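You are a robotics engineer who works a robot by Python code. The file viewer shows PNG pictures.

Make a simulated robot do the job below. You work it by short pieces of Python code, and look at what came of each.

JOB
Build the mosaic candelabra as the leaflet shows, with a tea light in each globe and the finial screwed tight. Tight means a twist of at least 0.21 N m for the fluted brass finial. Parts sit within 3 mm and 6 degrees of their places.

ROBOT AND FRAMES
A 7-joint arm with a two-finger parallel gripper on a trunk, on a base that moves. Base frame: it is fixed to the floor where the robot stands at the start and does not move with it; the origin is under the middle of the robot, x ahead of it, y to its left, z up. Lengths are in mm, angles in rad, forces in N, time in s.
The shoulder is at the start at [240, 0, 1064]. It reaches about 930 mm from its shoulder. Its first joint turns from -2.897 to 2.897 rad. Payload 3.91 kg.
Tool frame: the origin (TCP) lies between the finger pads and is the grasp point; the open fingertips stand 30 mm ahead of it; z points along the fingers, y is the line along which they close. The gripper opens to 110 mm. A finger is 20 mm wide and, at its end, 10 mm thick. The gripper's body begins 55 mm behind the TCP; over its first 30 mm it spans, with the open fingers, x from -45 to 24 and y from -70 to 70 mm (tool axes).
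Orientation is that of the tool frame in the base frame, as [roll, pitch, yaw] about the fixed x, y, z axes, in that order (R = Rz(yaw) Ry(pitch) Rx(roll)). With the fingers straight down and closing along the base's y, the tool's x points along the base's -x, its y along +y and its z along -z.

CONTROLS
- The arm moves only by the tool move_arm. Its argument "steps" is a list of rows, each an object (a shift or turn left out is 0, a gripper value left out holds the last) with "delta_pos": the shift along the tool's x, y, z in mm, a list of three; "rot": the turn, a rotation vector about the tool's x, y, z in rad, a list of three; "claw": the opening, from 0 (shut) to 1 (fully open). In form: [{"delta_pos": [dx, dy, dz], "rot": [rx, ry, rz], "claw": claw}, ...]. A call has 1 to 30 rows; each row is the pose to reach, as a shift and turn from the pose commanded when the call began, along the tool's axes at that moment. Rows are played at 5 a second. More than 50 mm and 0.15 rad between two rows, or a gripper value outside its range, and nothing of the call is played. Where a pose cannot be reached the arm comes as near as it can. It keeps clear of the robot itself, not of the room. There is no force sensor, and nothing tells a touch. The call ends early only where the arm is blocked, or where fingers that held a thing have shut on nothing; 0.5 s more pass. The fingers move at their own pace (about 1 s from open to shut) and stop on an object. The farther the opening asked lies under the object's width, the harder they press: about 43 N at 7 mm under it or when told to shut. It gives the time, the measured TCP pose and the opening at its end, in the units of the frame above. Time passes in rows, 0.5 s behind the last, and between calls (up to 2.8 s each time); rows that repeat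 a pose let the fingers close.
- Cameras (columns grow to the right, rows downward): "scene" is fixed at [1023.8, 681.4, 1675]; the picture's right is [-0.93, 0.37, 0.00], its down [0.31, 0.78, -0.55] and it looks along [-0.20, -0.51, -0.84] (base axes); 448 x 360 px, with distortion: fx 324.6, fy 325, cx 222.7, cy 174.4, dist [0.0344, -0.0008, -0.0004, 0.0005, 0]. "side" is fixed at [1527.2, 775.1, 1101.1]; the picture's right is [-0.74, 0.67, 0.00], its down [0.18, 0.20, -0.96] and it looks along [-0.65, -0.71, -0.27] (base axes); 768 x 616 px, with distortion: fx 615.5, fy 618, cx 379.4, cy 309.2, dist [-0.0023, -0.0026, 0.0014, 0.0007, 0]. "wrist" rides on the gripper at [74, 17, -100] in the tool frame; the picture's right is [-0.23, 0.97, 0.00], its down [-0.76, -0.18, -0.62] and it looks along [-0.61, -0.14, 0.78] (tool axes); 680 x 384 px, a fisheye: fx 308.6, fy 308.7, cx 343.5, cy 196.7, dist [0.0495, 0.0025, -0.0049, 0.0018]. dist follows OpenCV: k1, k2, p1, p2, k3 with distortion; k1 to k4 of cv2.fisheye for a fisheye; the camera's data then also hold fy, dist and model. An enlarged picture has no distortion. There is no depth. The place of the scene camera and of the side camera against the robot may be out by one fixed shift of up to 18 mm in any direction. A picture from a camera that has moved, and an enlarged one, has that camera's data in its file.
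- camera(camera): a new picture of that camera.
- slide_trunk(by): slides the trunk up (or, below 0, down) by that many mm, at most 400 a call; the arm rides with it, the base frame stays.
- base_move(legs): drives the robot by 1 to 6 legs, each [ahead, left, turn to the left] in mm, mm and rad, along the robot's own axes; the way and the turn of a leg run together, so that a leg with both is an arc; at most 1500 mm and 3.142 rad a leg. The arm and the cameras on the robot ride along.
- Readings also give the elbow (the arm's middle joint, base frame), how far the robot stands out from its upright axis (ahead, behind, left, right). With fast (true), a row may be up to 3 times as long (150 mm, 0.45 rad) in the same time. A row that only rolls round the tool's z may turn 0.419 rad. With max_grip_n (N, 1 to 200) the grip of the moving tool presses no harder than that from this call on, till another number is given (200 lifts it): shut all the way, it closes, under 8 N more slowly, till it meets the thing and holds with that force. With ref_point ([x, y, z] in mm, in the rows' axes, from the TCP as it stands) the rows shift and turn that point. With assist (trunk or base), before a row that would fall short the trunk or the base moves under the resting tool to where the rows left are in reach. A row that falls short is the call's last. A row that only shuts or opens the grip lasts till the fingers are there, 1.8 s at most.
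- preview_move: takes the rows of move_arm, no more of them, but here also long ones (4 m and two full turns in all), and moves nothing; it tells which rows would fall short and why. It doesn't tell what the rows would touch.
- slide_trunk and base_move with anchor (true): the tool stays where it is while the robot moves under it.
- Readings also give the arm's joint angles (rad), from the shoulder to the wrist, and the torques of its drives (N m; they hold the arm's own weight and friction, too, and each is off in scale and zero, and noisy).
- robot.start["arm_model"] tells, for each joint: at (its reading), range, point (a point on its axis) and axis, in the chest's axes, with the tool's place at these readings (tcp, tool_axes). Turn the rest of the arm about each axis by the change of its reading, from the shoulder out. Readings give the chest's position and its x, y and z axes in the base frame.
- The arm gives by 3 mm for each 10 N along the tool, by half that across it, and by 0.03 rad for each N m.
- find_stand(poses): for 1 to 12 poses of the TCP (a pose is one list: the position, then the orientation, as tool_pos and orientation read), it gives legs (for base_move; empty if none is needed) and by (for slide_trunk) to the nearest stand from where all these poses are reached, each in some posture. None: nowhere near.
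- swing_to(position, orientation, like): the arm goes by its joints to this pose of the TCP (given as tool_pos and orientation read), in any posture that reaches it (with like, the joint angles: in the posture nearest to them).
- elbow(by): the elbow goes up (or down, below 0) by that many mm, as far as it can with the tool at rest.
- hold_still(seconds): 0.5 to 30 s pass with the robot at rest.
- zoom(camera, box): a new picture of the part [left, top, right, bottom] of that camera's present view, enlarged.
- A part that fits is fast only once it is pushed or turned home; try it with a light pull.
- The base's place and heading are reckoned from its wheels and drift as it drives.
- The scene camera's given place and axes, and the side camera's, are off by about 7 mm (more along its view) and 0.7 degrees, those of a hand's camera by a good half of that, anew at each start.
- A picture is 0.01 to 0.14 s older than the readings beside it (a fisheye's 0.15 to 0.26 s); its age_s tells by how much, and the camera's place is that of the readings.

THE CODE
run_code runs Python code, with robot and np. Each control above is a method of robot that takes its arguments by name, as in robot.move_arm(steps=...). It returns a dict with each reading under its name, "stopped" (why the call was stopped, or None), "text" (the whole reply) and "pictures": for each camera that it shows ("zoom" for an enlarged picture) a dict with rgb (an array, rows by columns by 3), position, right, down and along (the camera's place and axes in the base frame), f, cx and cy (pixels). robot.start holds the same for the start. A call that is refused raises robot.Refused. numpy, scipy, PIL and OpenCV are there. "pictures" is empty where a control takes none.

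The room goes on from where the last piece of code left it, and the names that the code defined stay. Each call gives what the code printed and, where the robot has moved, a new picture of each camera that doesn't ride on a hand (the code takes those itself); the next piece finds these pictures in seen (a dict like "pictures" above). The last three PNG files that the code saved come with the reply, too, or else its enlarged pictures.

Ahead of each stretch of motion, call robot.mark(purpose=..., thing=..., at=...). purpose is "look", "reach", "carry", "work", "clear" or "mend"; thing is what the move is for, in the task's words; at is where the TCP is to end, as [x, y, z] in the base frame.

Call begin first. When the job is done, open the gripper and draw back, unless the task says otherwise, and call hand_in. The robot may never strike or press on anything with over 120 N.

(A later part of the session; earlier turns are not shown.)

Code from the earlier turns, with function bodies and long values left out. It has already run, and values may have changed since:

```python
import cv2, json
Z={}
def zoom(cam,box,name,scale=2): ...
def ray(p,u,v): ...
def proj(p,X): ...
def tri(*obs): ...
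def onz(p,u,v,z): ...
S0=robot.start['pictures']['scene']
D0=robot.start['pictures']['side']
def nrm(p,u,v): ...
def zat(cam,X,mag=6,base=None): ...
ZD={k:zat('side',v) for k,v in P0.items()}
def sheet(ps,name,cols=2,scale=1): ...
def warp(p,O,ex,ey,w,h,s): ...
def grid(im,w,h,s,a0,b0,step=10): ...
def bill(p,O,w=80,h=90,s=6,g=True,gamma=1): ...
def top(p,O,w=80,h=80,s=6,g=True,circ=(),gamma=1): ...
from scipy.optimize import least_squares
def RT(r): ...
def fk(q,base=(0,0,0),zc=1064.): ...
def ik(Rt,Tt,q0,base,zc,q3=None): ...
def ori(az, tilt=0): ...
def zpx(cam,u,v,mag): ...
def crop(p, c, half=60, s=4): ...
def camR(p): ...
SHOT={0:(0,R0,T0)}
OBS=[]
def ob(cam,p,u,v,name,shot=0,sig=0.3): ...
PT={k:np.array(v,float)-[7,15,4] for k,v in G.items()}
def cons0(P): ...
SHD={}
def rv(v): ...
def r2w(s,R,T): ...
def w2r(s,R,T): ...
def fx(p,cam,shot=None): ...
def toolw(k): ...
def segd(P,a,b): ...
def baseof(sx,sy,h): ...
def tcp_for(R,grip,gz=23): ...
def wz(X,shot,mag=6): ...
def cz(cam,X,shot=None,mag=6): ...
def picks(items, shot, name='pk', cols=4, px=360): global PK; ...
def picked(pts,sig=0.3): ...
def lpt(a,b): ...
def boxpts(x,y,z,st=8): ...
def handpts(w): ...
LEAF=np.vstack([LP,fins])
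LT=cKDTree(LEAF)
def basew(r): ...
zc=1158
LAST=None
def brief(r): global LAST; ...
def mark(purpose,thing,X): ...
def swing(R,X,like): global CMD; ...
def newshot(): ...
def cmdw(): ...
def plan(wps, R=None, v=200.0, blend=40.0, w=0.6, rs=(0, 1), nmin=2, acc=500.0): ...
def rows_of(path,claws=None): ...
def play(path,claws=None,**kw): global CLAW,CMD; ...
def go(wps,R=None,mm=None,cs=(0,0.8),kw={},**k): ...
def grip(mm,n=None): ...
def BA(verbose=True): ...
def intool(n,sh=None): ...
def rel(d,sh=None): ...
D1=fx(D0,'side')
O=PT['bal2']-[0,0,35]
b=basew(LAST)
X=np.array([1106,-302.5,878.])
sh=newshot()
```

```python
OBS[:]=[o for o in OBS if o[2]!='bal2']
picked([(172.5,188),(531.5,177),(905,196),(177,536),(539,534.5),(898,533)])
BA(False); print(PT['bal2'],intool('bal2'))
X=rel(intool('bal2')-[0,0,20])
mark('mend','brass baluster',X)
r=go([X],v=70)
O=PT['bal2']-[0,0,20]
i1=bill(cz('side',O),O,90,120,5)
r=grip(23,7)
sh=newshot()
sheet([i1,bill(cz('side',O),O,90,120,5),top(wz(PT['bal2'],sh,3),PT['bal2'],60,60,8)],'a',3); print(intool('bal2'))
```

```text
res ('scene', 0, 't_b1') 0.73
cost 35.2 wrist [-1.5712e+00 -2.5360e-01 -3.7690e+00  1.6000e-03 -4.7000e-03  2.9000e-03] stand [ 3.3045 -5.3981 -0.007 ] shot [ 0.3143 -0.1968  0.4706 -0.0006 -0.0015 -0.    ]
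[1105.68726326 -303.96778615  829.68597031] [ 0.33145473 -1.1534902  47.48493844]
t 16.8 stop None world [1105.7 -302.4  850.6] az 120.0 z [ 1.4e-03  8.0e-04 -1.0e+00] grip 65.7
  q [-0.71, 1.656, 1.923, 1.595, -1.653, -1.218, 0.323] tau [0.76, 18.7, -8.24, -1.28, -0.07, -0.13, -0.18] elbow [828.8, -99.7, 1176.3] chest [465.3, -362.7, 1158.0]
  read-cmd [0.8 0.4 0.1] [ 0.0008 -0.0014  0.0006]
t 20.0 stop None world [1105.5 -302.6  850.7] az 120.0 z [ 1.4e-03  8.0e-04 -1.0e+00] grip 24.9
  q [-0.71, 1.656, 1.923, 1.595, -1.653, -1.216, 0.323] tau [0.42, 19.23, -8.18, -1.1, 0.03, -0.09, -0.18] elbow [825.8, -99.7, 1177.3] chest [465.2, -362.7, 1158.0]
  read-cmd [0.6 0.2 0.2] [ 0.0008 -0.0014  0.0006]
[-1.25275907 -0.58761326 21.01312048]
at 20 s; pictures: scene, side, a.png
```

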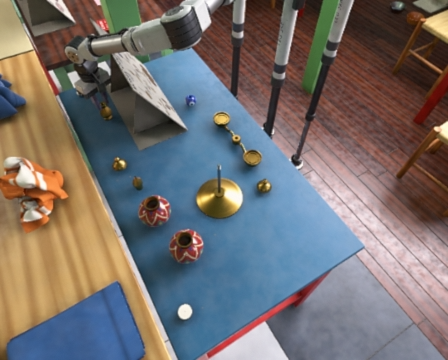

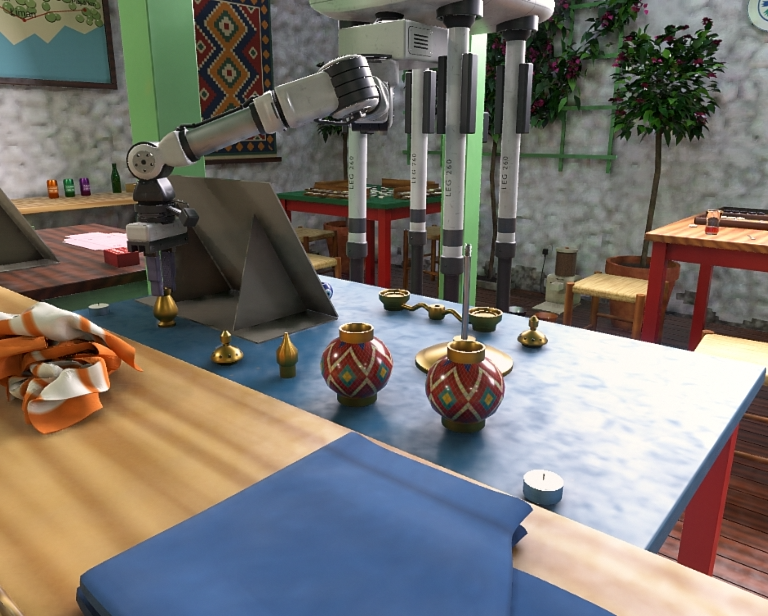

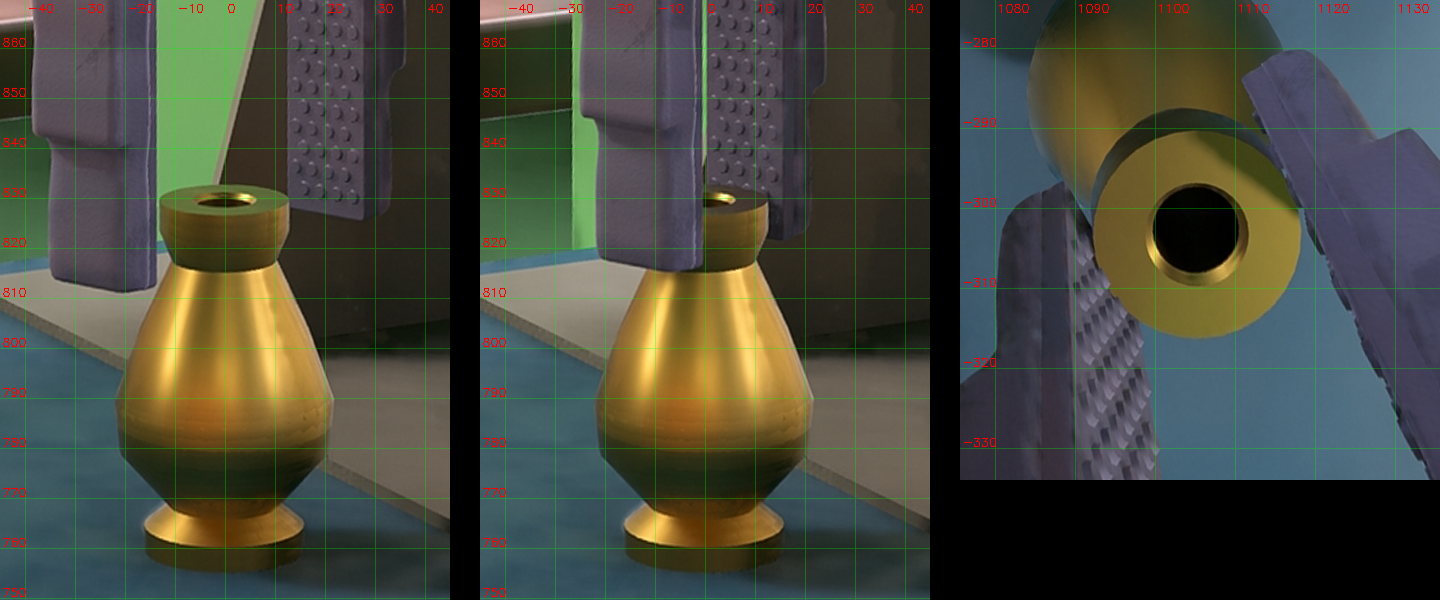

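```python
def clear(path,w,held=None,extra=None):
    H=handpts(w) if held is None else np.vstack([handpts(w),held])
    return [int(LT.query(H@R.T+T-[5,-5,0])[0].min()) for R,T in path]
Xrod=np.array([PT['rod'][0],PT['rod'][1],PT['rod'][2]+90+10])
mark('carry','brass baluster',Xrod)
r=go([cmdw()[1]+[3,0,30]],v=60)
sh=newshot(); R,T=toolw(sh); O=T+R@[0,0,40]; O2=T+R@[0,0,21]
sheet([bill(cz('side',O),O,90,120,5),top(wz(O2,sh,3),O2,60,60,8)],'a',2)
wps=[[1122,-280,970],[1115,-30,1050],[845,190,1075],Xrod]
path=plan(wps,ori(130),v=180,blend=[60,120,20]); print(len(path),clear(path,26,boxpts((-22,22),(-22,22),(20,90))))
print(robot.preview_move(steps=rows_of(path))['text'])
```

```text
t 21.4 stop None world [1107.6 -302.6  881.1] az 120.0 z [ 1.4e-03  8.0e-04 -1.0e+00] grip 23.9
  q [-0.721, 1.702, 1.888, 1.609, -1.696, -1.251, 0.332] tau [0.64, 19.82, -9.72, -1.82, -0.11, -0.22, -0.12] elbow [827.9, -102.2, 1197.2] chest [465.6, -362.6, 1158.4]
  read-cmd [-0.3  0.2  0.6] [ 0.0008 -0.0014  0.0006]
22 [36, 28, 34, 39, 46, 54, 63, 71, 77, 85, 91, 98, 109, 124, 144, 169, 194, 221, 249, 278, 290, 289]
every row is in reach
at 21 s; pictures: scene, side, a.png
```

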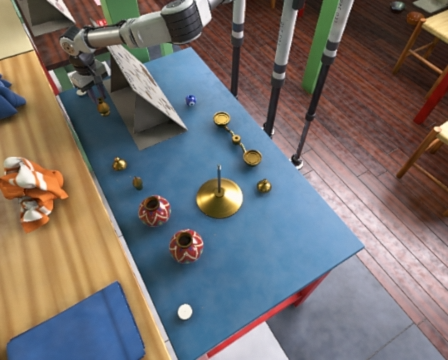

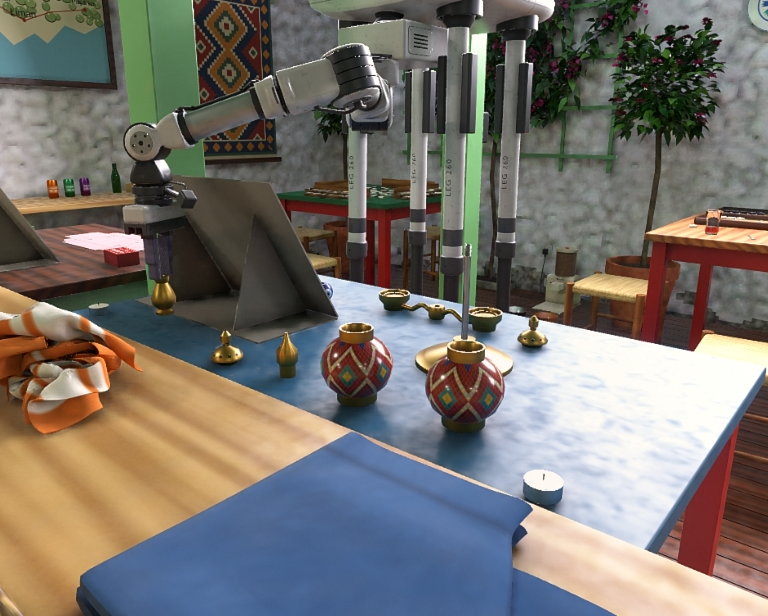

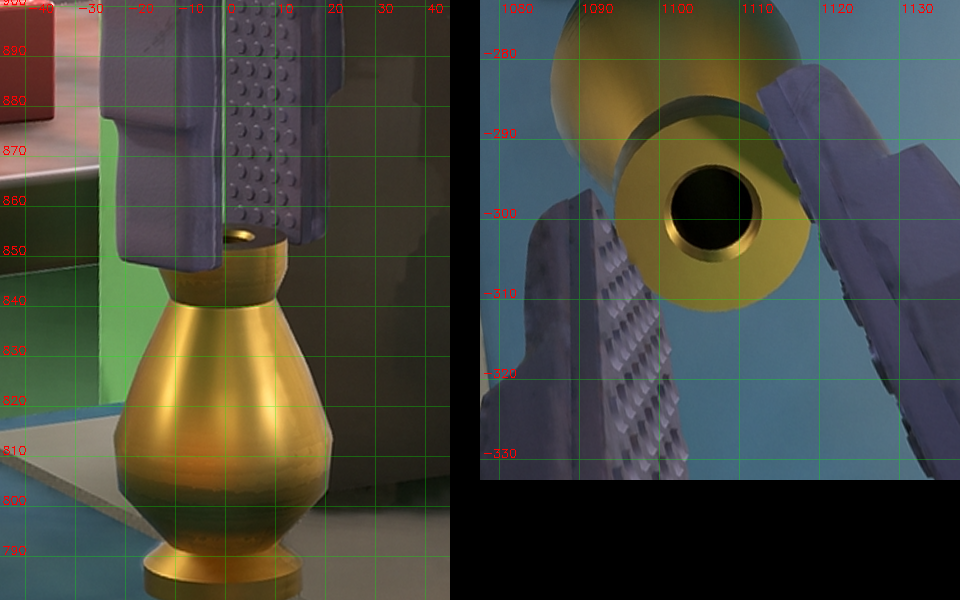

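```python
X=cmdw()[1]+[0,0,-22]
mark('mend','brass baluster',X)
r=go([X],v=60)
sh=newshot(); R,T=toolw(sh); O=T+R@[0,0,50]; O2=T+R@[0,0,29]
sheet([bill(cz('side',O),O,90,120,5),top(wz(O2,sh,3),O2,60,60,8)],'a',2)
```

```text
t 22.5 stop None world [1108.7 -302.9  858.2] az 120.0 z [ 4.0e-04  2.5e-03 -1.0e+00] grip 23.9
  q [-0.712, 1.663, 1.911, 1.593, -1.662, -1.23, 0.33] tau [0.64, 20.79, -10.07, -1.43, -0.09, -0.16, -0.19] elbow [830.0, -98.7, 1182.5] chest [465.6, -362.6, 1158.4]
  read-cmd [ 0.8 -0.1 -0.3] [ 0.0025 -0.0004  0.0006]
at 22 s; pictures: scene, side, a.png
```

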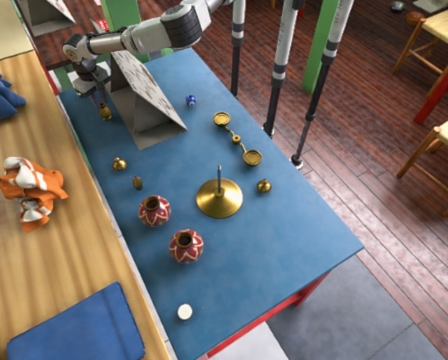

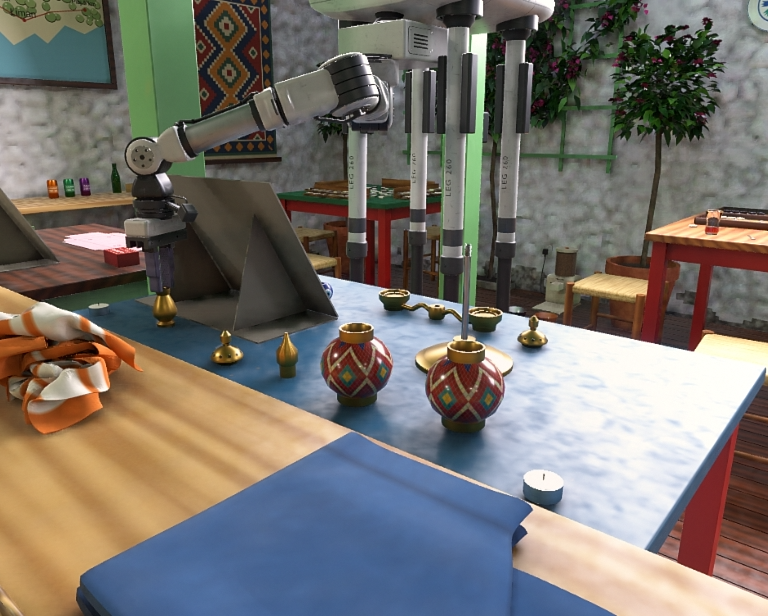

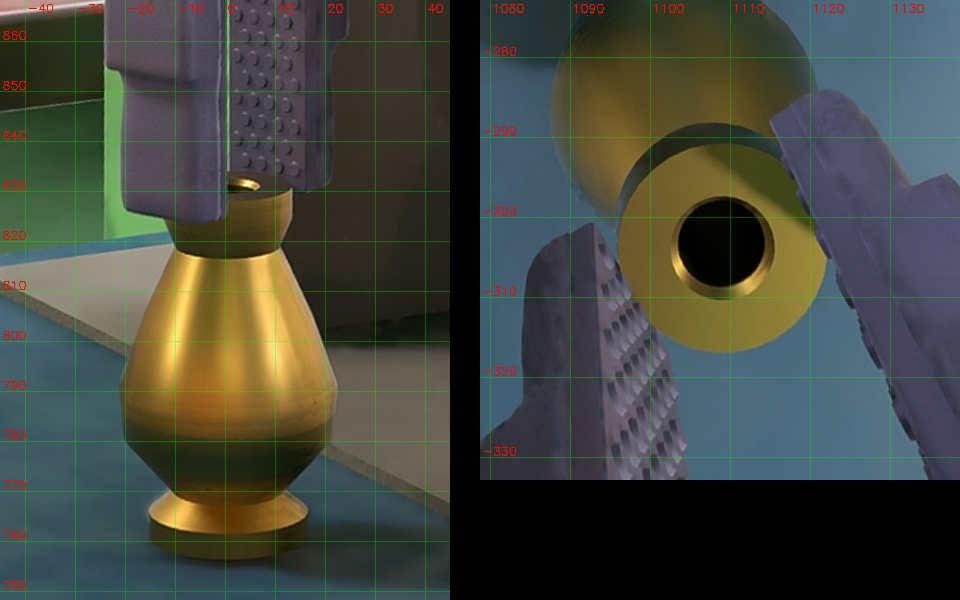

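```python
X=cmdw()[1]+[0,0,-9]
mark('mend','brass baluster',X)
R_,T_=cmdw()
r=play([(R_,T_+[0,0,-2]),(R_,T_+[0,0,-3]),(R_,T_+[0,0,-4]),(R_,T_+[0,0,-7]),(R_,X)],[None,31/110,31/110,31/110,31/110])
r=grip(19,28)
sh=newshot(); R,T=toolw(sh); O=T+R@[0,0,50]; O2=T+R@[0,0,20]
sheet([bill(cz('side',O),O,90,120,5),top(wz(O2,sh,3),O2,60,60,8)],'a',2)
```

```text
t 23.7 stop None world [1108.9 -303.5  849.7] az 120.0 z [ 1.4e-03  8.0e-04 -1.0e+00] grip 31.0
  q [-0.709, 1.648, 1.918, 1.583, -1.648, -1.223, 0.33] tau [0.98, 18.54, -8.06, -1.26, -0.06, -0.13, -0.16] elbow [828.1, -99.0, 1175.9] chest [465.3, -362.7, 1158.5]
  read-cmd [ 1.  -0.7  0.2] [ 0.0008 -0.0014  0.0006]
t 24.8 stop None world [1108.7 -303.7  849.7] az 120.0 z [ 0.0022  0.0013 -1.    ] grip 24.0
  q [-0.709, 1.648, 1.918, 1.585, -1.646, -1.223, 0.328] tau [0.43, 19.31, -8.11, -0.96, -0.03, -0.05, -0.19] elbow [828.1, -99.0, 1175.9] chest [465.2, -362.7, 1158.5]
  read-cmd [ 0.8 -0.9  0.2] [ 0.0013 -0.0022  0.0006]
at 25 s; pictures: scene, side, a.png
```

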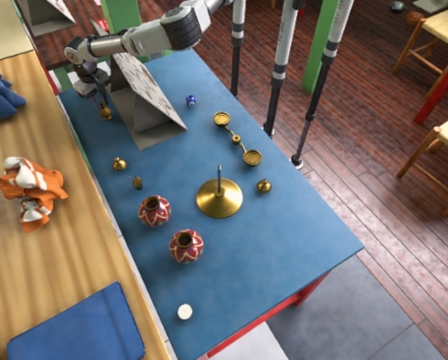

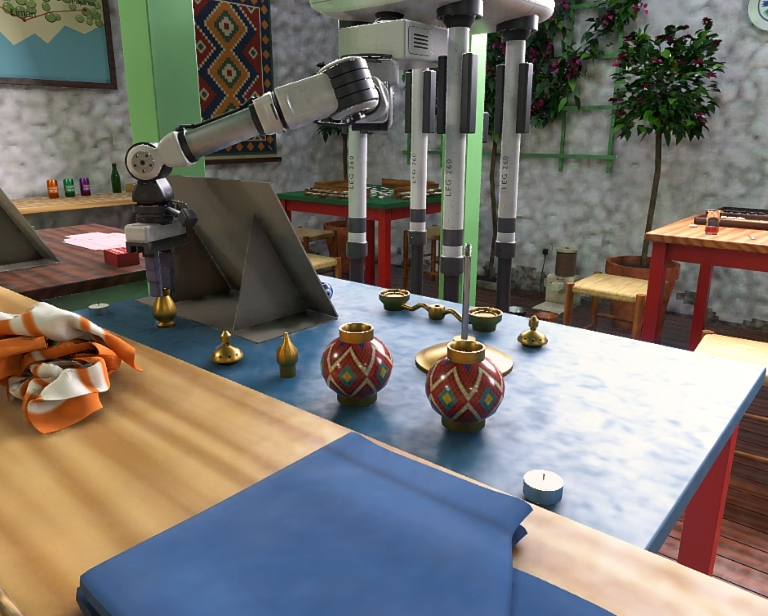

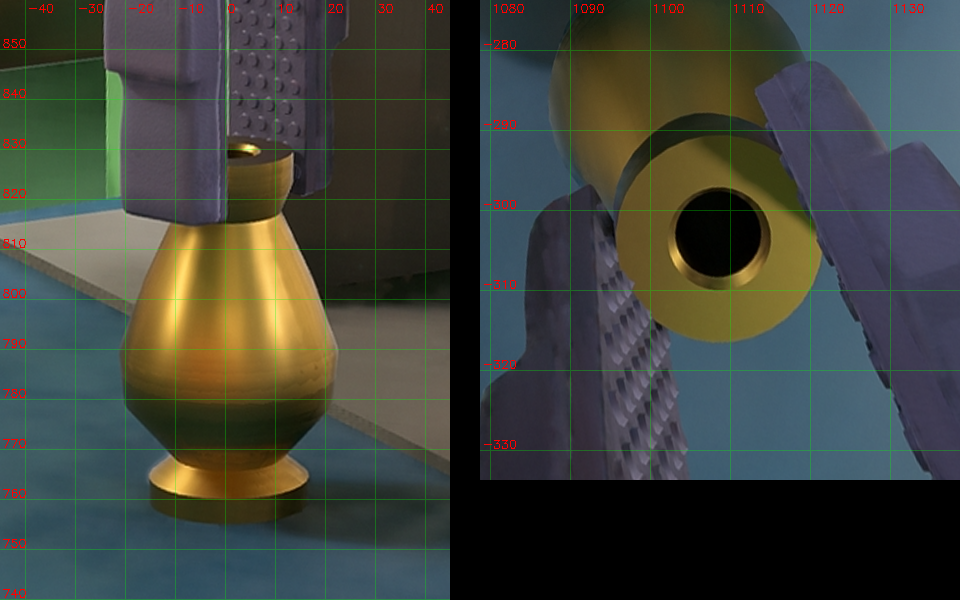

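```python
def heldview(z=20,w=24,s=10):
    sh=max(SHOT); R,T=toolw(sh); O=T+R@[0,0,z]
    return cv2.cvtColor(warp(wz(O,sh,3),O,R[:,0],-R[:,1],w,w,s),cv2.COLOR_RGB2GRAY)
def dark(im,s=10):
    m=(cv2.GaussianBlur(im,(0,0),2)<28).astype('u1'); n,l,st,c=cv2.connectedComponentsWithStats(m); i=1+np.argmax(st[1:,4]); return c[i]/s,st[i,4]
h0=heldview()
mark('carry','brass baluster',Xrod)
r=go([cmdw()[1]+[3,0,22]],v=70)
h1=heldview(); print(dark(h0),dark(h1))
if np.linalg.norm(dark(h0)[0]-dark(h1)[0])<0.8:
    r=go([[1126,-280,970],[1115,-30,1050],[845,190,1075],Xrod],R=ori(130),v=170,blend=[60,120,20])
sh=newshot(); R,T=toolw(sh); O=T+R@[0,0,70]; h2=heldview()
sheet([bill(cz(c,O,sh,6 if c!='wrist' else 3),O,80,130,6) for c in ['side','scene','wrist']],'a',3); sheet([h0,h1,h2],'b',3)
```

```text
t 26.0 stop None world [1111.4 -302.   869.5] az 120.0 z [ 1.4e-03  8.0e-04 -1.0e+00] grip 24.0
  q [-0.709, 1.684, 1.901, 1.587, -1.686, -1.241, 0.339] tau [0.96, 21.1, -10.11, -2.12, -0.16, -0.27, -0.13] elbow [829.2, -102.3, 1190.4] chest [465.6, -362.7, 1158.1]
  read-cmd [ 0.5  0.7 -2. ] [ 0.0008 -0.0014  0.0006]
(array([12.93764426, 12.26616882]), np.int32(8838)) (array([12.93817045, 12.24442045]), np.int32(8800))
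t 31.1 stop None world [ 844.1  188.6 1045. ] az 130.1 z [-0.0013 -0.0024 -1.    ] grip 24.0
  q [-1.611, 1.843, 1.688, 1.292, -1.868, -1.536, 1.346] tau [0.82, 22.14, -9.09, -3.06, -0.07, -0.19, -0.11] elbow [538.7, -1.6, 1249.4] chest [465.4, -362.5, 1158.4]
  read-cmd [-1.  -1.1 -0.9] [-0.0024  0.0013  0.0011]
at 31 s; pictures: scene, side, a.png, b.png
```

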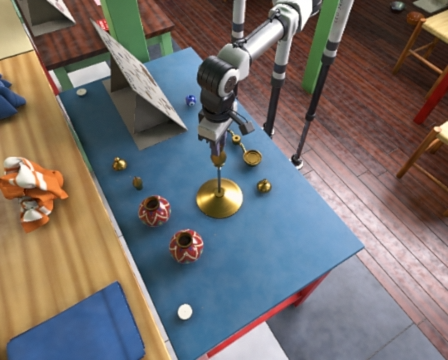

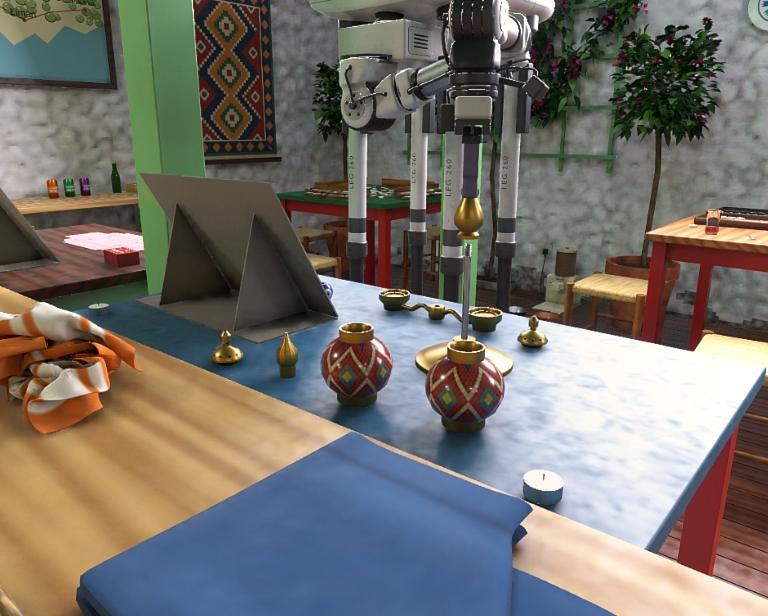

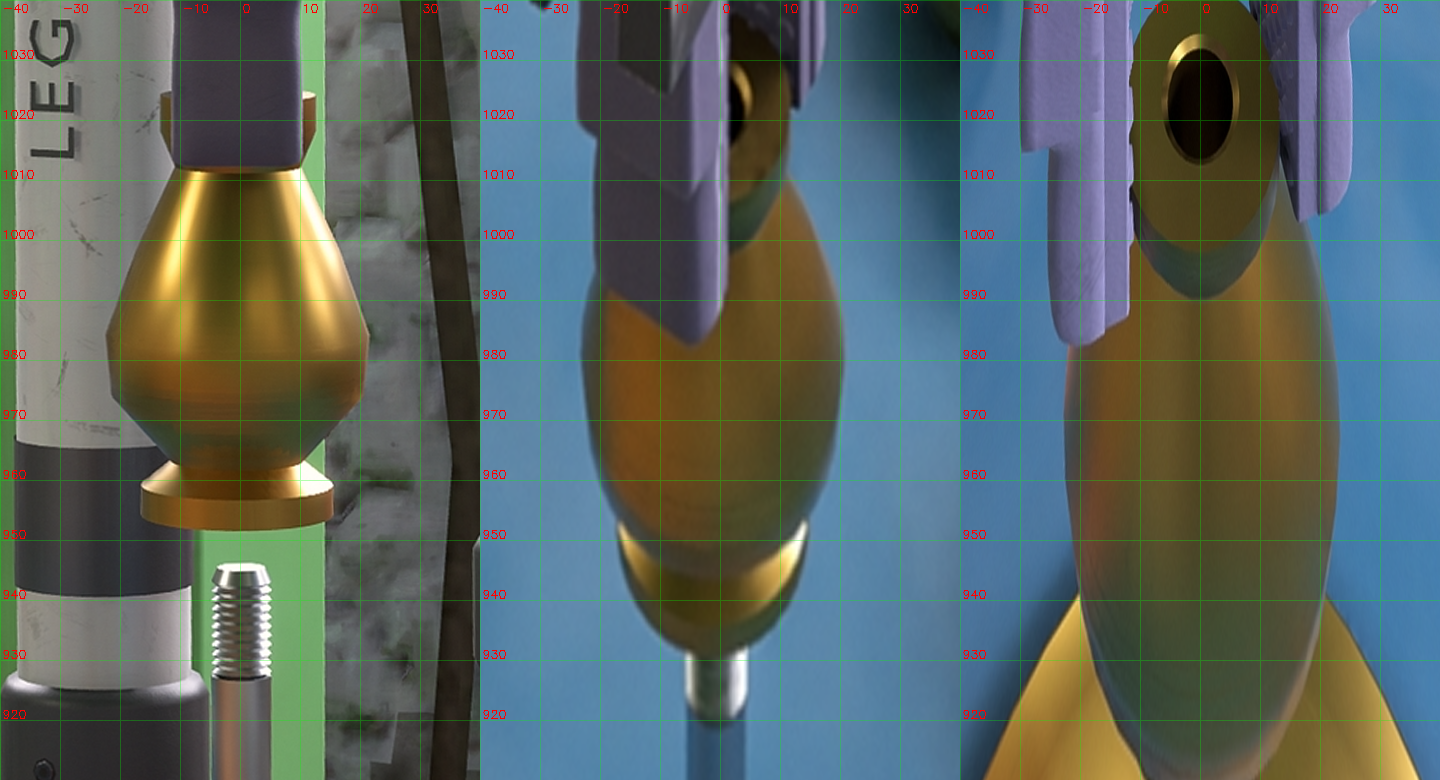

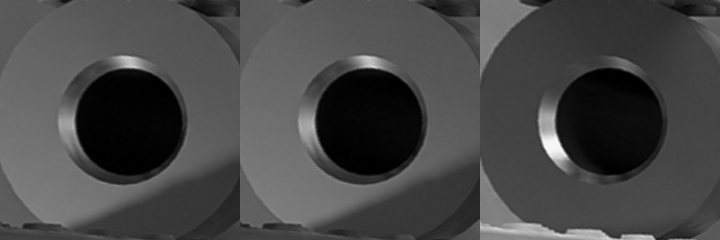

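```python
def edges(p,O,z0,z1,r,tol=2.5,s=20):
    # lateral centre of two upright silhouette edges near +-r, in the billboard through O
    Oz=np.array([O[0],O[1],(z0+z1)/2]); w=2*(r+tol+1)
    im=bill(p,Oz,w,z1-z0,s,g=False).astype(float); pr=cv2.GaussianBlur(im.mean(0)[None],(0,0),2)[0]
    g=np.linalg.norm(np.gradient(pr,axis=0),axis=1); x=np.arange(len(g))/s-w/2; out=[]
    for sg in (-1,1):
        m=np.abs(x-sg*r)<tol; i=np.argmax(g*m); k=slice(max(i-5,0),i+6); out.append((g[k]**2*x[k]).sum()/(g[k]**2).sum())
    return round((out[0]+out[1])/2,2),round(out[1]-out[0],2)
def latv(p,O):
    d=np.array(O,float)-p['position']; d[2]=0; d/=np.linalg.norm(d); return np.array([d[1],-d[0]])
def fitcirc(p,O,r,tol=2.5,arc=None,s=10,show=False):
    # fit a level circle of about radius r near O (z fixed)
    A=np.radians(np.arange(0,360,3.) if arc is None else np.concatenate([np.arange(a,b,2.) for a,b in arc])); c=np.array(O,float); rr=r
    for it,tl in enumerate([tol,max(tol/2,0.8),0.6]):
        d=np.arange(-tl,tl,1/s/2); X=c+(rr+d)[None,:,None]*np.stack([np.cos(A),np.sin(A),0*A],1)[:,None,:]
        q=proj(p,X.reshape(-1,3)).reshape(len(A),len(d),2).astype('f4')
        im=cv2.remap(np.ascontiguousarray(p['rgb']).astype('f4'),q[...,0],q[...,1],cv2.INTER_CUBIC); im=cv2.GaussianBlur(im,(9,1),2)
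        g=np.linalg.norm(np.gradient(im,axis=1),axis=2); i=g.argmax(1); P=X[np.arange(len(A)),i][:,:2]; ok=g.max(1)>0.3
        f=least_squares(lambda v:np.linalg.norm(P[ok]-v[:2],axis=1)-v[2],[c[0],c[1],rr],loss='cauchy',f_scale=0.2)
        c[:2]=f.x[:2]; rr=f.x[2]
    return c.round(2),round(rr,2),round(float((np.abs(f.fun)<0.3).mean()),2)
O=PT['rod'].copy(); pd_=cz('side',O+[0,0,25]); ps_=cz('scene',O)
print('side foot',edges(pd_,O,955,958,16),'collar',edges(pd_,O,1019,1022,13,1.5),'rod',edges(pd_,O,912,925,5),'scene foot',edges(ps_,O,952,956,16,1.5),'belly',edges(ps_,O,978,984,21.7),'rod',edges(ps_,O,905,918,5))
Ob=np.array([O[0],O[1],766.]); pw=wz(Ob,sh,3)
print(fitcirc(pw,Ob,78,4), fitcirc(cz('scene',Ob),Ob,78,4))
sheet([top(pw,Ob,190,190,4,circ=[78]),top(cz('scene',Ob),Ob,190,190,4,circ=[78])],'a',2)
print(tri((fx(Z['z2'],'scene'),352.5/2-.25,375/2-.25),(fx(ZD['hub'],'side'),1322.5-768,485)))
```

```text
side foot (np.float64(-0.86), np.float64(32.12)) collar (np.float64(-0.69), np.float64(25.88)) rod (np.float64(-0.32), np.float64(10.3)) scene foot (np.float64(-1.22), np.float64(31.62)) belly (np.float64(-0.9), np.float64(43.48)) rod (np.float64(-0.37), np.float64(9.84))
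(array([846.19, 189.82, 766.  ]), np.float64(76.66), 0.63) (array([845.47, 189.65, 766.  ]), np.float64(74.39), 0.89)
(array([845.5, 190.1, 799.5]), [0.0, 0.0])
at 31 s; pictures: a.png
```

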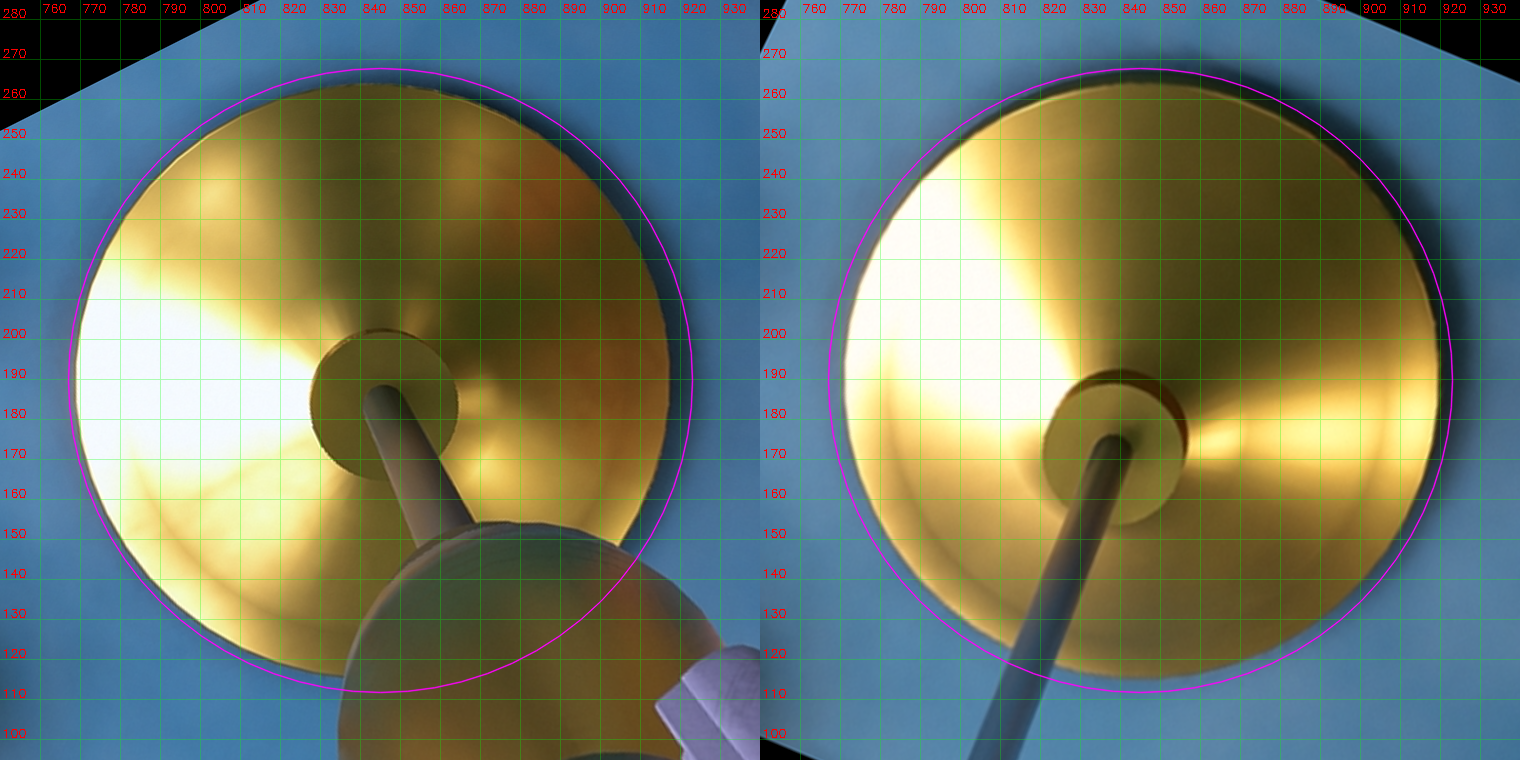

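```python
X0=cmdw()[1]+[-0.8,0.4,0]
mark('carry','brass baluster',X0-[0,0,148.5])
r=go([X0-[0,0,3],X0-[0,0,26]],v=35,blend=2)
sh=newshot()
O=PT['rod'].copy(); pd_=cz('side',O+[0,0,5]); ps_=cz('scene',O-[0,0,20])
print('side foot',edges(pd_,O,929,932,16),'collar',edges(pd_,O,993,996,13,1.5),'rod',edges(pd_,O,890,915,5),'scene foot',edges(ps_,O,926,930,16,1.5),'belly',edges(ps_,O,952,958,21.7),'rod',edges(ps_,O,875,895,5))
sheet([bill(p,O+[0,0,10],80,130,6) for p in [pd_,ps_]],'a',3)
```

```text
t 32.6 stop None world [ 843.4  191.1 1020.1] az 130.2 z [ 1.0e-04 -2.6e-03 -1.0e+00] grip 24.0
  q [-1.614, 1.806, 1.702, 1.306, -1.834, -1.51, 1.333] tau [0.67, 22.51, -9.38, -2.42, -0.05, -0.1, -0.19] elbow [534.6, 3.8, 1238.4] chest [465.5, -362.4, 1158.3]
  read-cmd [-0.9  1.   0.2] [-0.0026 -0.0001  0.0041]
side foot (np.float64(-0.08), np.float64(31.64)) collar (np.float64(0.49), np.float64(26.55)) rod (np.float64(-0.12), np.float64(9.85)) scene foot (np.float64(-0.62), np.float64(31.33)) belly (np.float64(-0.19), np.float64(43.45)) rod (np.float64(-0.43), np.float64(9.65))
at 33 s; pictures: scene, side, a.png
```

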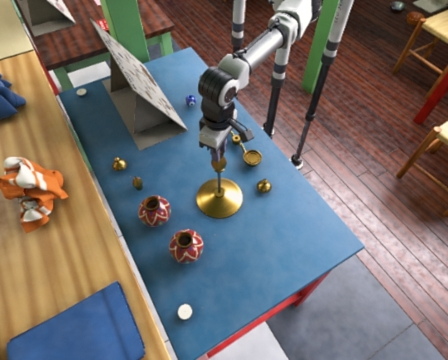

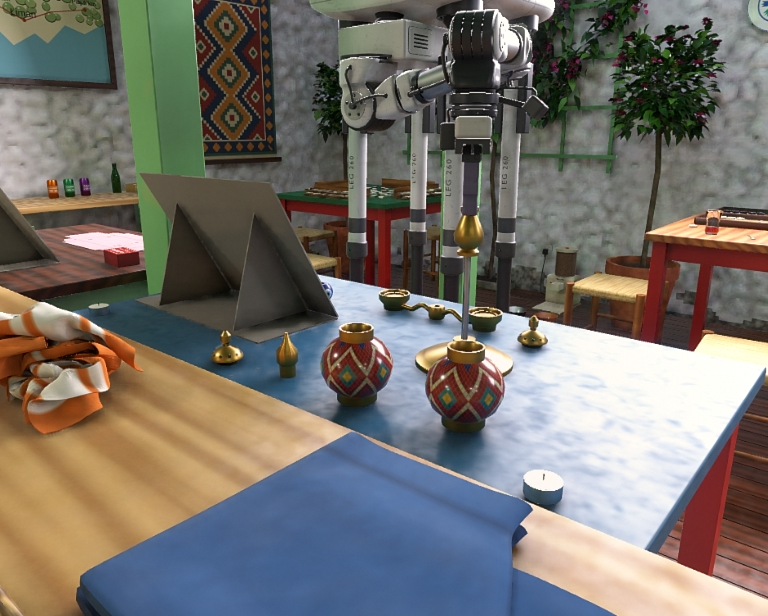

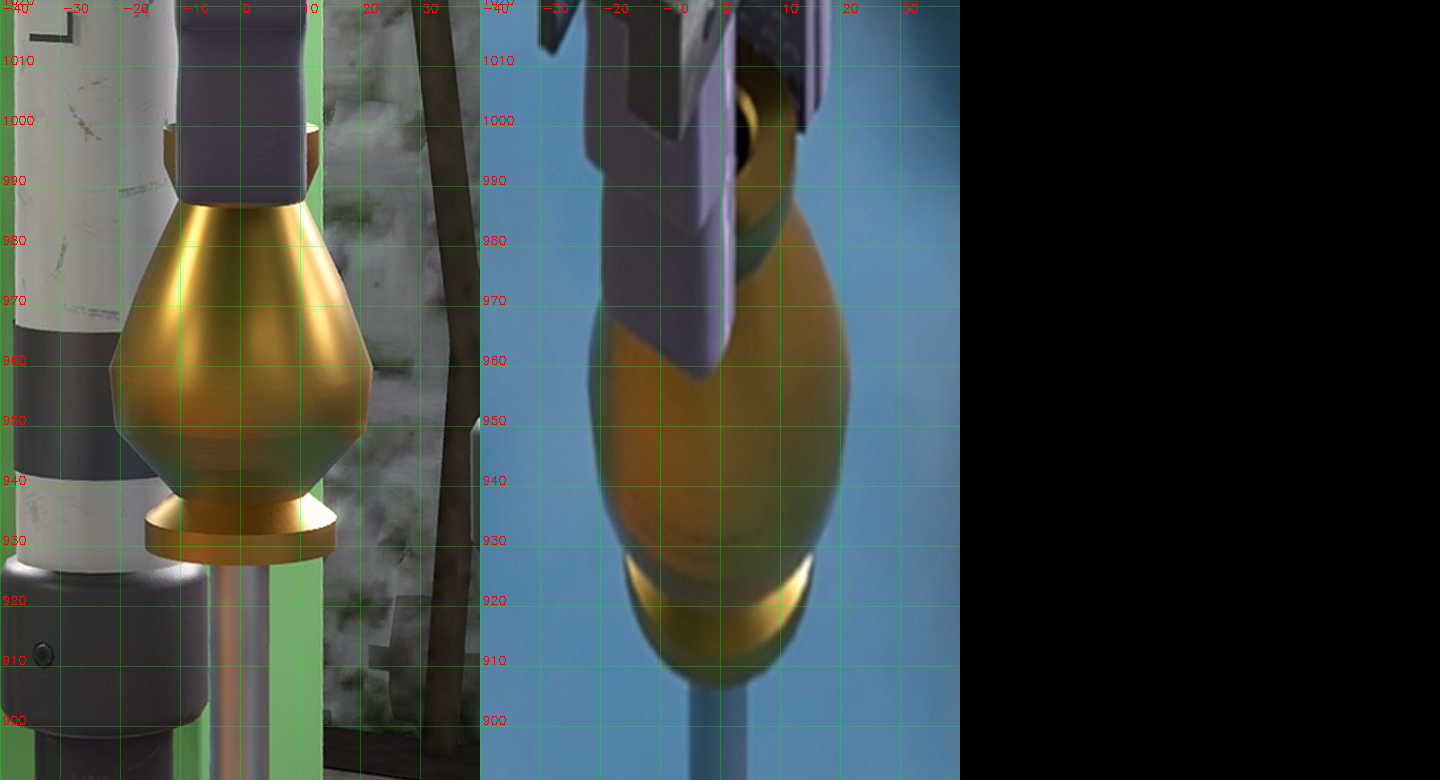

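```python
X=cmdw()[1]+[0.2,-0.3,-124]
mark('carry','brass baluster',X)
r=go([X],v=75)
sh=newshot()
pd_=cz('side',O+[0,0,-55],mag=3); 
sheet([bill(pd_,O+[0,0,-60],100,200,4),bill(cz('scene',O-[0,0,130]),O+[0,0,-100],100,200,4),robot.camera(camera='wrist')['pictures']['wrist']],'a',3)
```

```text
t 35.3 stop None world [843.7 191.3 894.5] az 130.2 z [ 1.0e-04 -2.6e-03 -1.0e+00] grip 24.0
  q [-1.595, 1.642, 1.826, 1.309, -1.71, -1.346, 1.314] tau [1.21, 23.5, -10.04, -1.95, -0.24, -0.12, -0.11] elbow [540.3, 13.9, 1176.3] chest [465.4, -362.5, 1158.5]
  read-cmd [-0.8  1.5 -1.4] [-0.0026 -0.0001  0.0041]
at 35 s; pictures: scene, side
```

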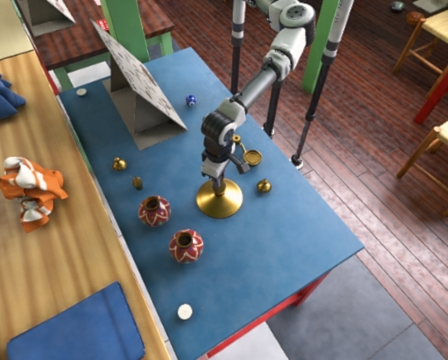

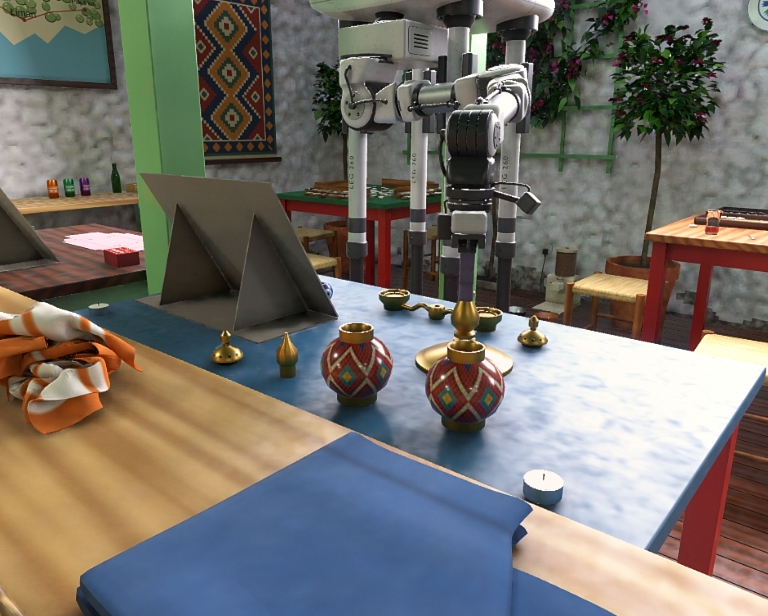

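View /workdir/runs/start0/a.png

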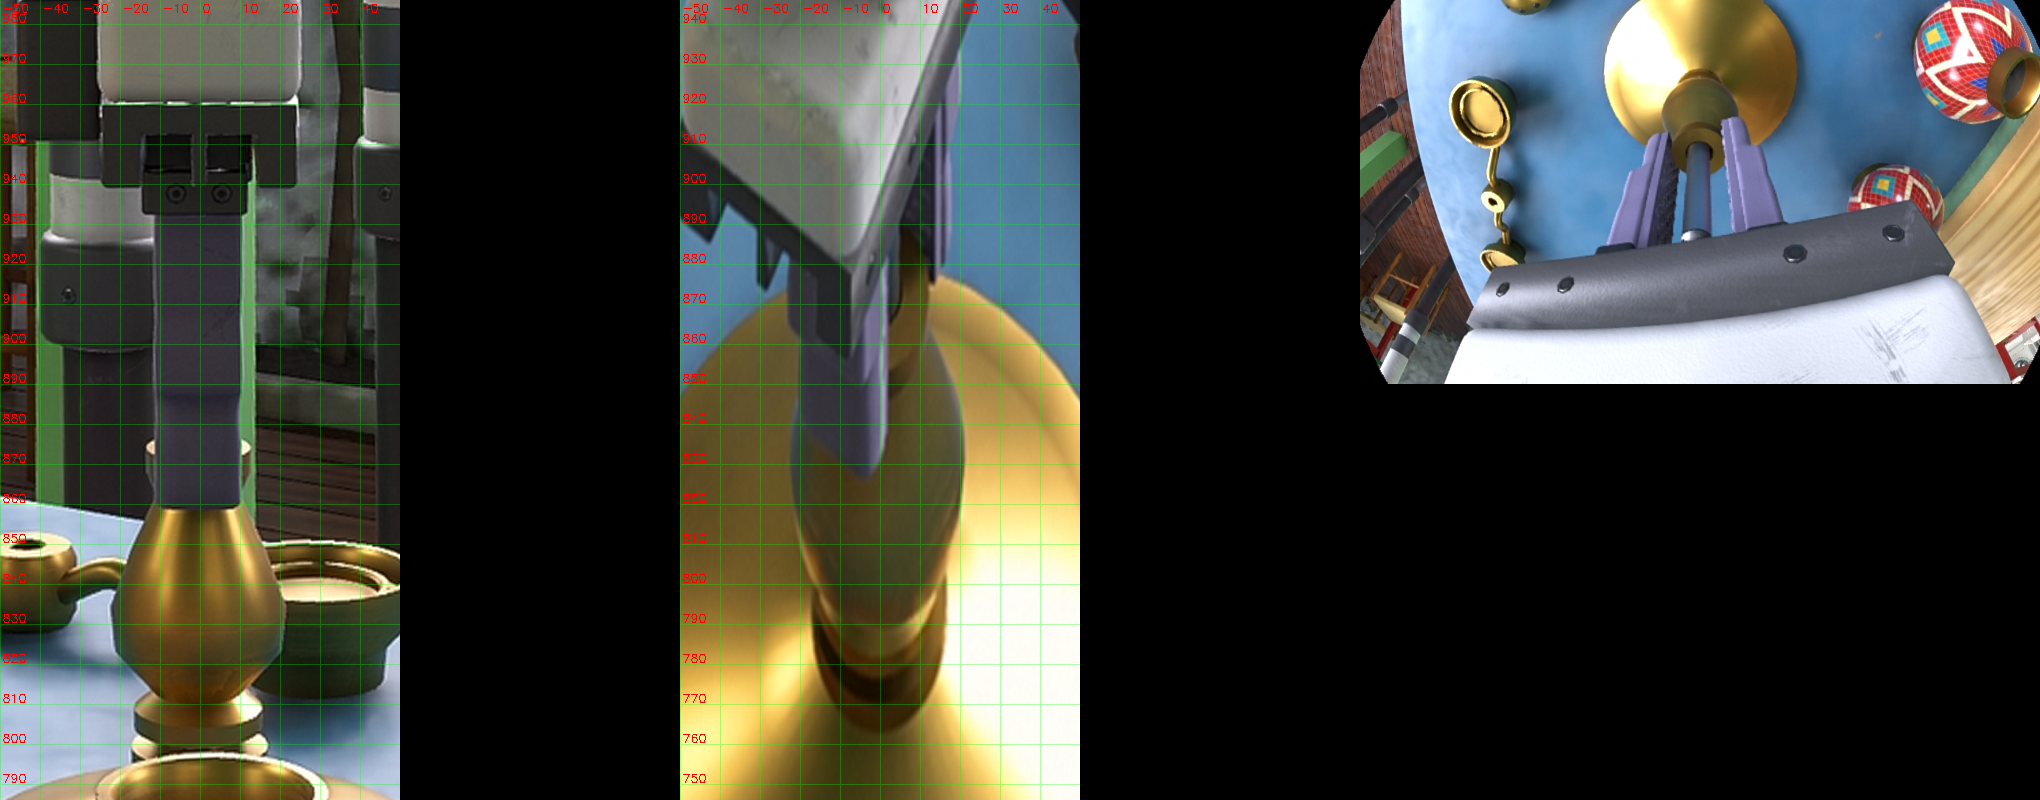

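```python
RODCMD=cmdw()[1].copy(); print(RODCMD)
mark('clear','brass baluster',RODCMD+[0,0,95])
r=grip(46)
Xb=np.array([PT['bead'][0],PT['bead'][1]+2,838])
wps=[[RODCMD[0],RODCMD[1],1010],[800,-60,960],[787,-225,862],Xb]
path=plan(wps,ori(130),v=220,blend=[25,80,20]); print(len(path),clear(path,70))
pv=robot.preview_move(steps=rows_of(path))['text']; print(pv)
if pv.startswith('every'):
    mark('reach','evil-eye bead',Xb-[0,0,42])
    r=go(wps,ori(130),mm=68,cs=(0.2,0.6),v=220,blend=[25,80,20])
    sh=newshot()
    picks([('wrist','bead',40,1),('scene','bead',40,1),('scene','t_a4',40,0),('scene','t_a1',40,0),('side','rod',40,0),('scene','rod',40,1)],sh,cols=3)
    sheet([bill(cz('side',O-[0,0,110]),O-[0,0,110],80,110,6)],'b',1)
```

```text
[844.44349684 189.81964206 895.92227001]
t 36.0 stop None world [844.5 191.3 897.6] az 130.2 z [ 1.0e-04 -2.6e-03 -1.0e+00] grip 45.7
  q [-1.593, 1.642, 1.826, 1.307, -1.712, -1.347, 1.314] tau [0.43, 20.85, -7.9, -1.27, -0.11, -0.16, -0.17] elbow [541.2, 12.1, 1180.1] chest [465.7, -362.0, 1159.5]
  read-cmd [0.  1.5 1.7] [-0.0026 -0.0001  0.0041]
16 [271, 274, 280, 270, 237, 208, 180, 155, 131, 101, 77, 64, 60, 54, 48, 45]
every row is in reach
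t 39.9 stop None world [ 790.4 -249.7  837.7] az 130.3 z [-0.0014  0.0041 -1.    ] grip 68.9
  q [-1.494, 1.674, 2.061, 2.566, -1.206, -1.225, -0.11] tau [0.24, 11.8, -5.5, 1.9, -0.16, -0.11, -0.09] elbow [573.9, 11.3, 1177.5] chest [465.8, -363.5, 1157.1]
  read-cmd [ 3.4 -0.6 -0.3] [0.0041 0.0014 0.0051]
at 40 s; pictures: scene, side, pk.png, b.png
```

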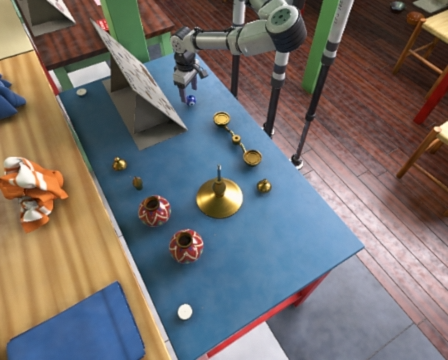

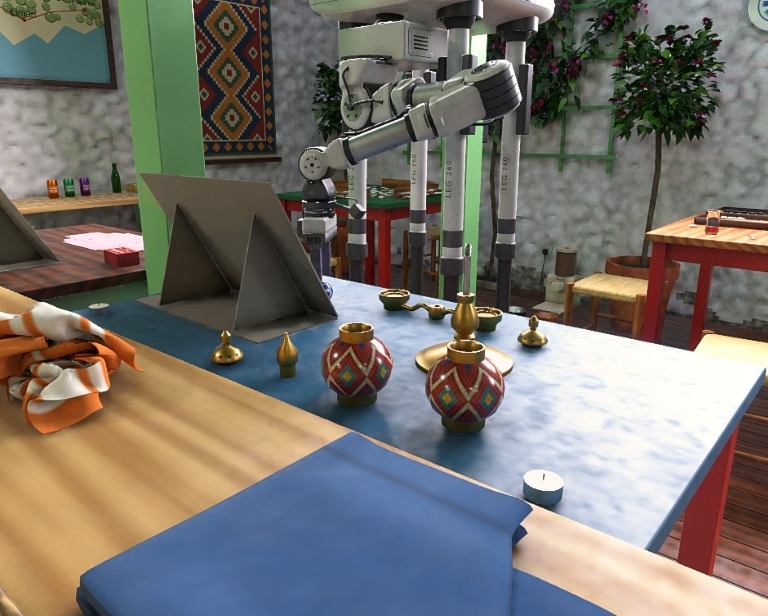

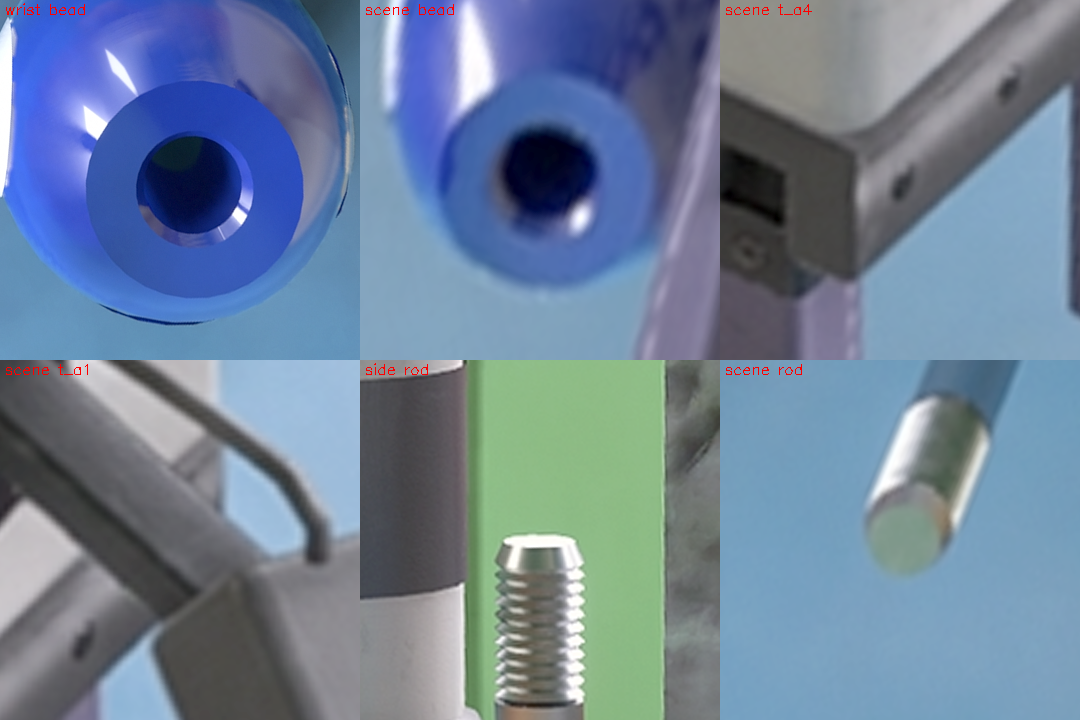

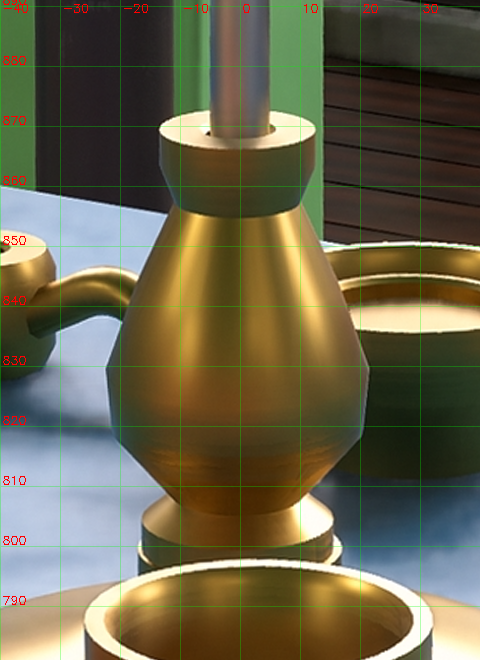

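```python
picked([(195,189),(547,181),(903,182)])
BA(False); print(PT['bead'],intool('bead'),PT['rod'])
X=PT['bead']+[0,0,-3]-SHD[sh][:3]
mark('reach','evil-eye bead',X)
r=go([X],v=80,mm=58)
sh=newshot(); SHD[sh]=SHD[sh-1].copy()
pw=wz(PT['bead'],sh,3); c=fitcirc(pw,PT['bead'],12,2.5); print(c,intool(c[0]))
i0=top(pw,PT['bead'],60,60,8)
if c[2]>0.6 and np.abs(intool(c[0])[:2]).max()<3:
    r=grip(34,22)
    sh=newshot(); SHD[sh]=SHD[sh-1].copy()
pw=wz(PT['bead'],sh,3); c=fitcirc(pw,PT['bead'],12,2.5); print(c,intool(c[0]))
sheet([i0,top(pw,PT['bead'],60,60,8)],'a',2)
```

```text
res ('scene', 0, 't_b1') 0.76
cost 39.3 wrist [-1.6082e+00 -2.6400e-01 -3.7539e+00  1.7000e-03 -4.5000e-03  2.6000e-03] stand [ 2.8402 -4.939  -0.0073] shot [-0.4595  0.1359 -0.3566  0.0009  0.001  -0.0006]
[ 787.14050391 -250.92868408  797.89032399] [-0.19590711 -2.924153   39.44854945] [844.70037992 189.83750992 946.0588517 ]
t 41.1 stop None world [ 788.3 -251.4  795.1] az 129.9 z [-0.0021  0.0034 -1.    ] grip 57.8
  q [-1.463, 1.595, 2.178, 2.505, -1.077, -1.206, -0.122] tau [0.69, 11.9, -5.46, 2.85, -0.07, -0.16, -0.2] elbow [583.9, 10.8, 1147.4] chest [465.8, -363.5, 1157.2]
  read-cmd [ 0.7 -0.3 -0.1] [ 0.0034  0.0021 -0.0009]
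(array([ 784.46, -249.5 ,  797.89]), np.float64(12.17), 0.68) [ 3.53887662 -1.44066744 -3.12812361]
(array([ 784.43, -249.54,  797.89]), np.float64(12.18), 0.7) [ 3.52742781 -1.48933897 -3.1282047 ]
at 41 s; pictures: scene, side, a.png
```

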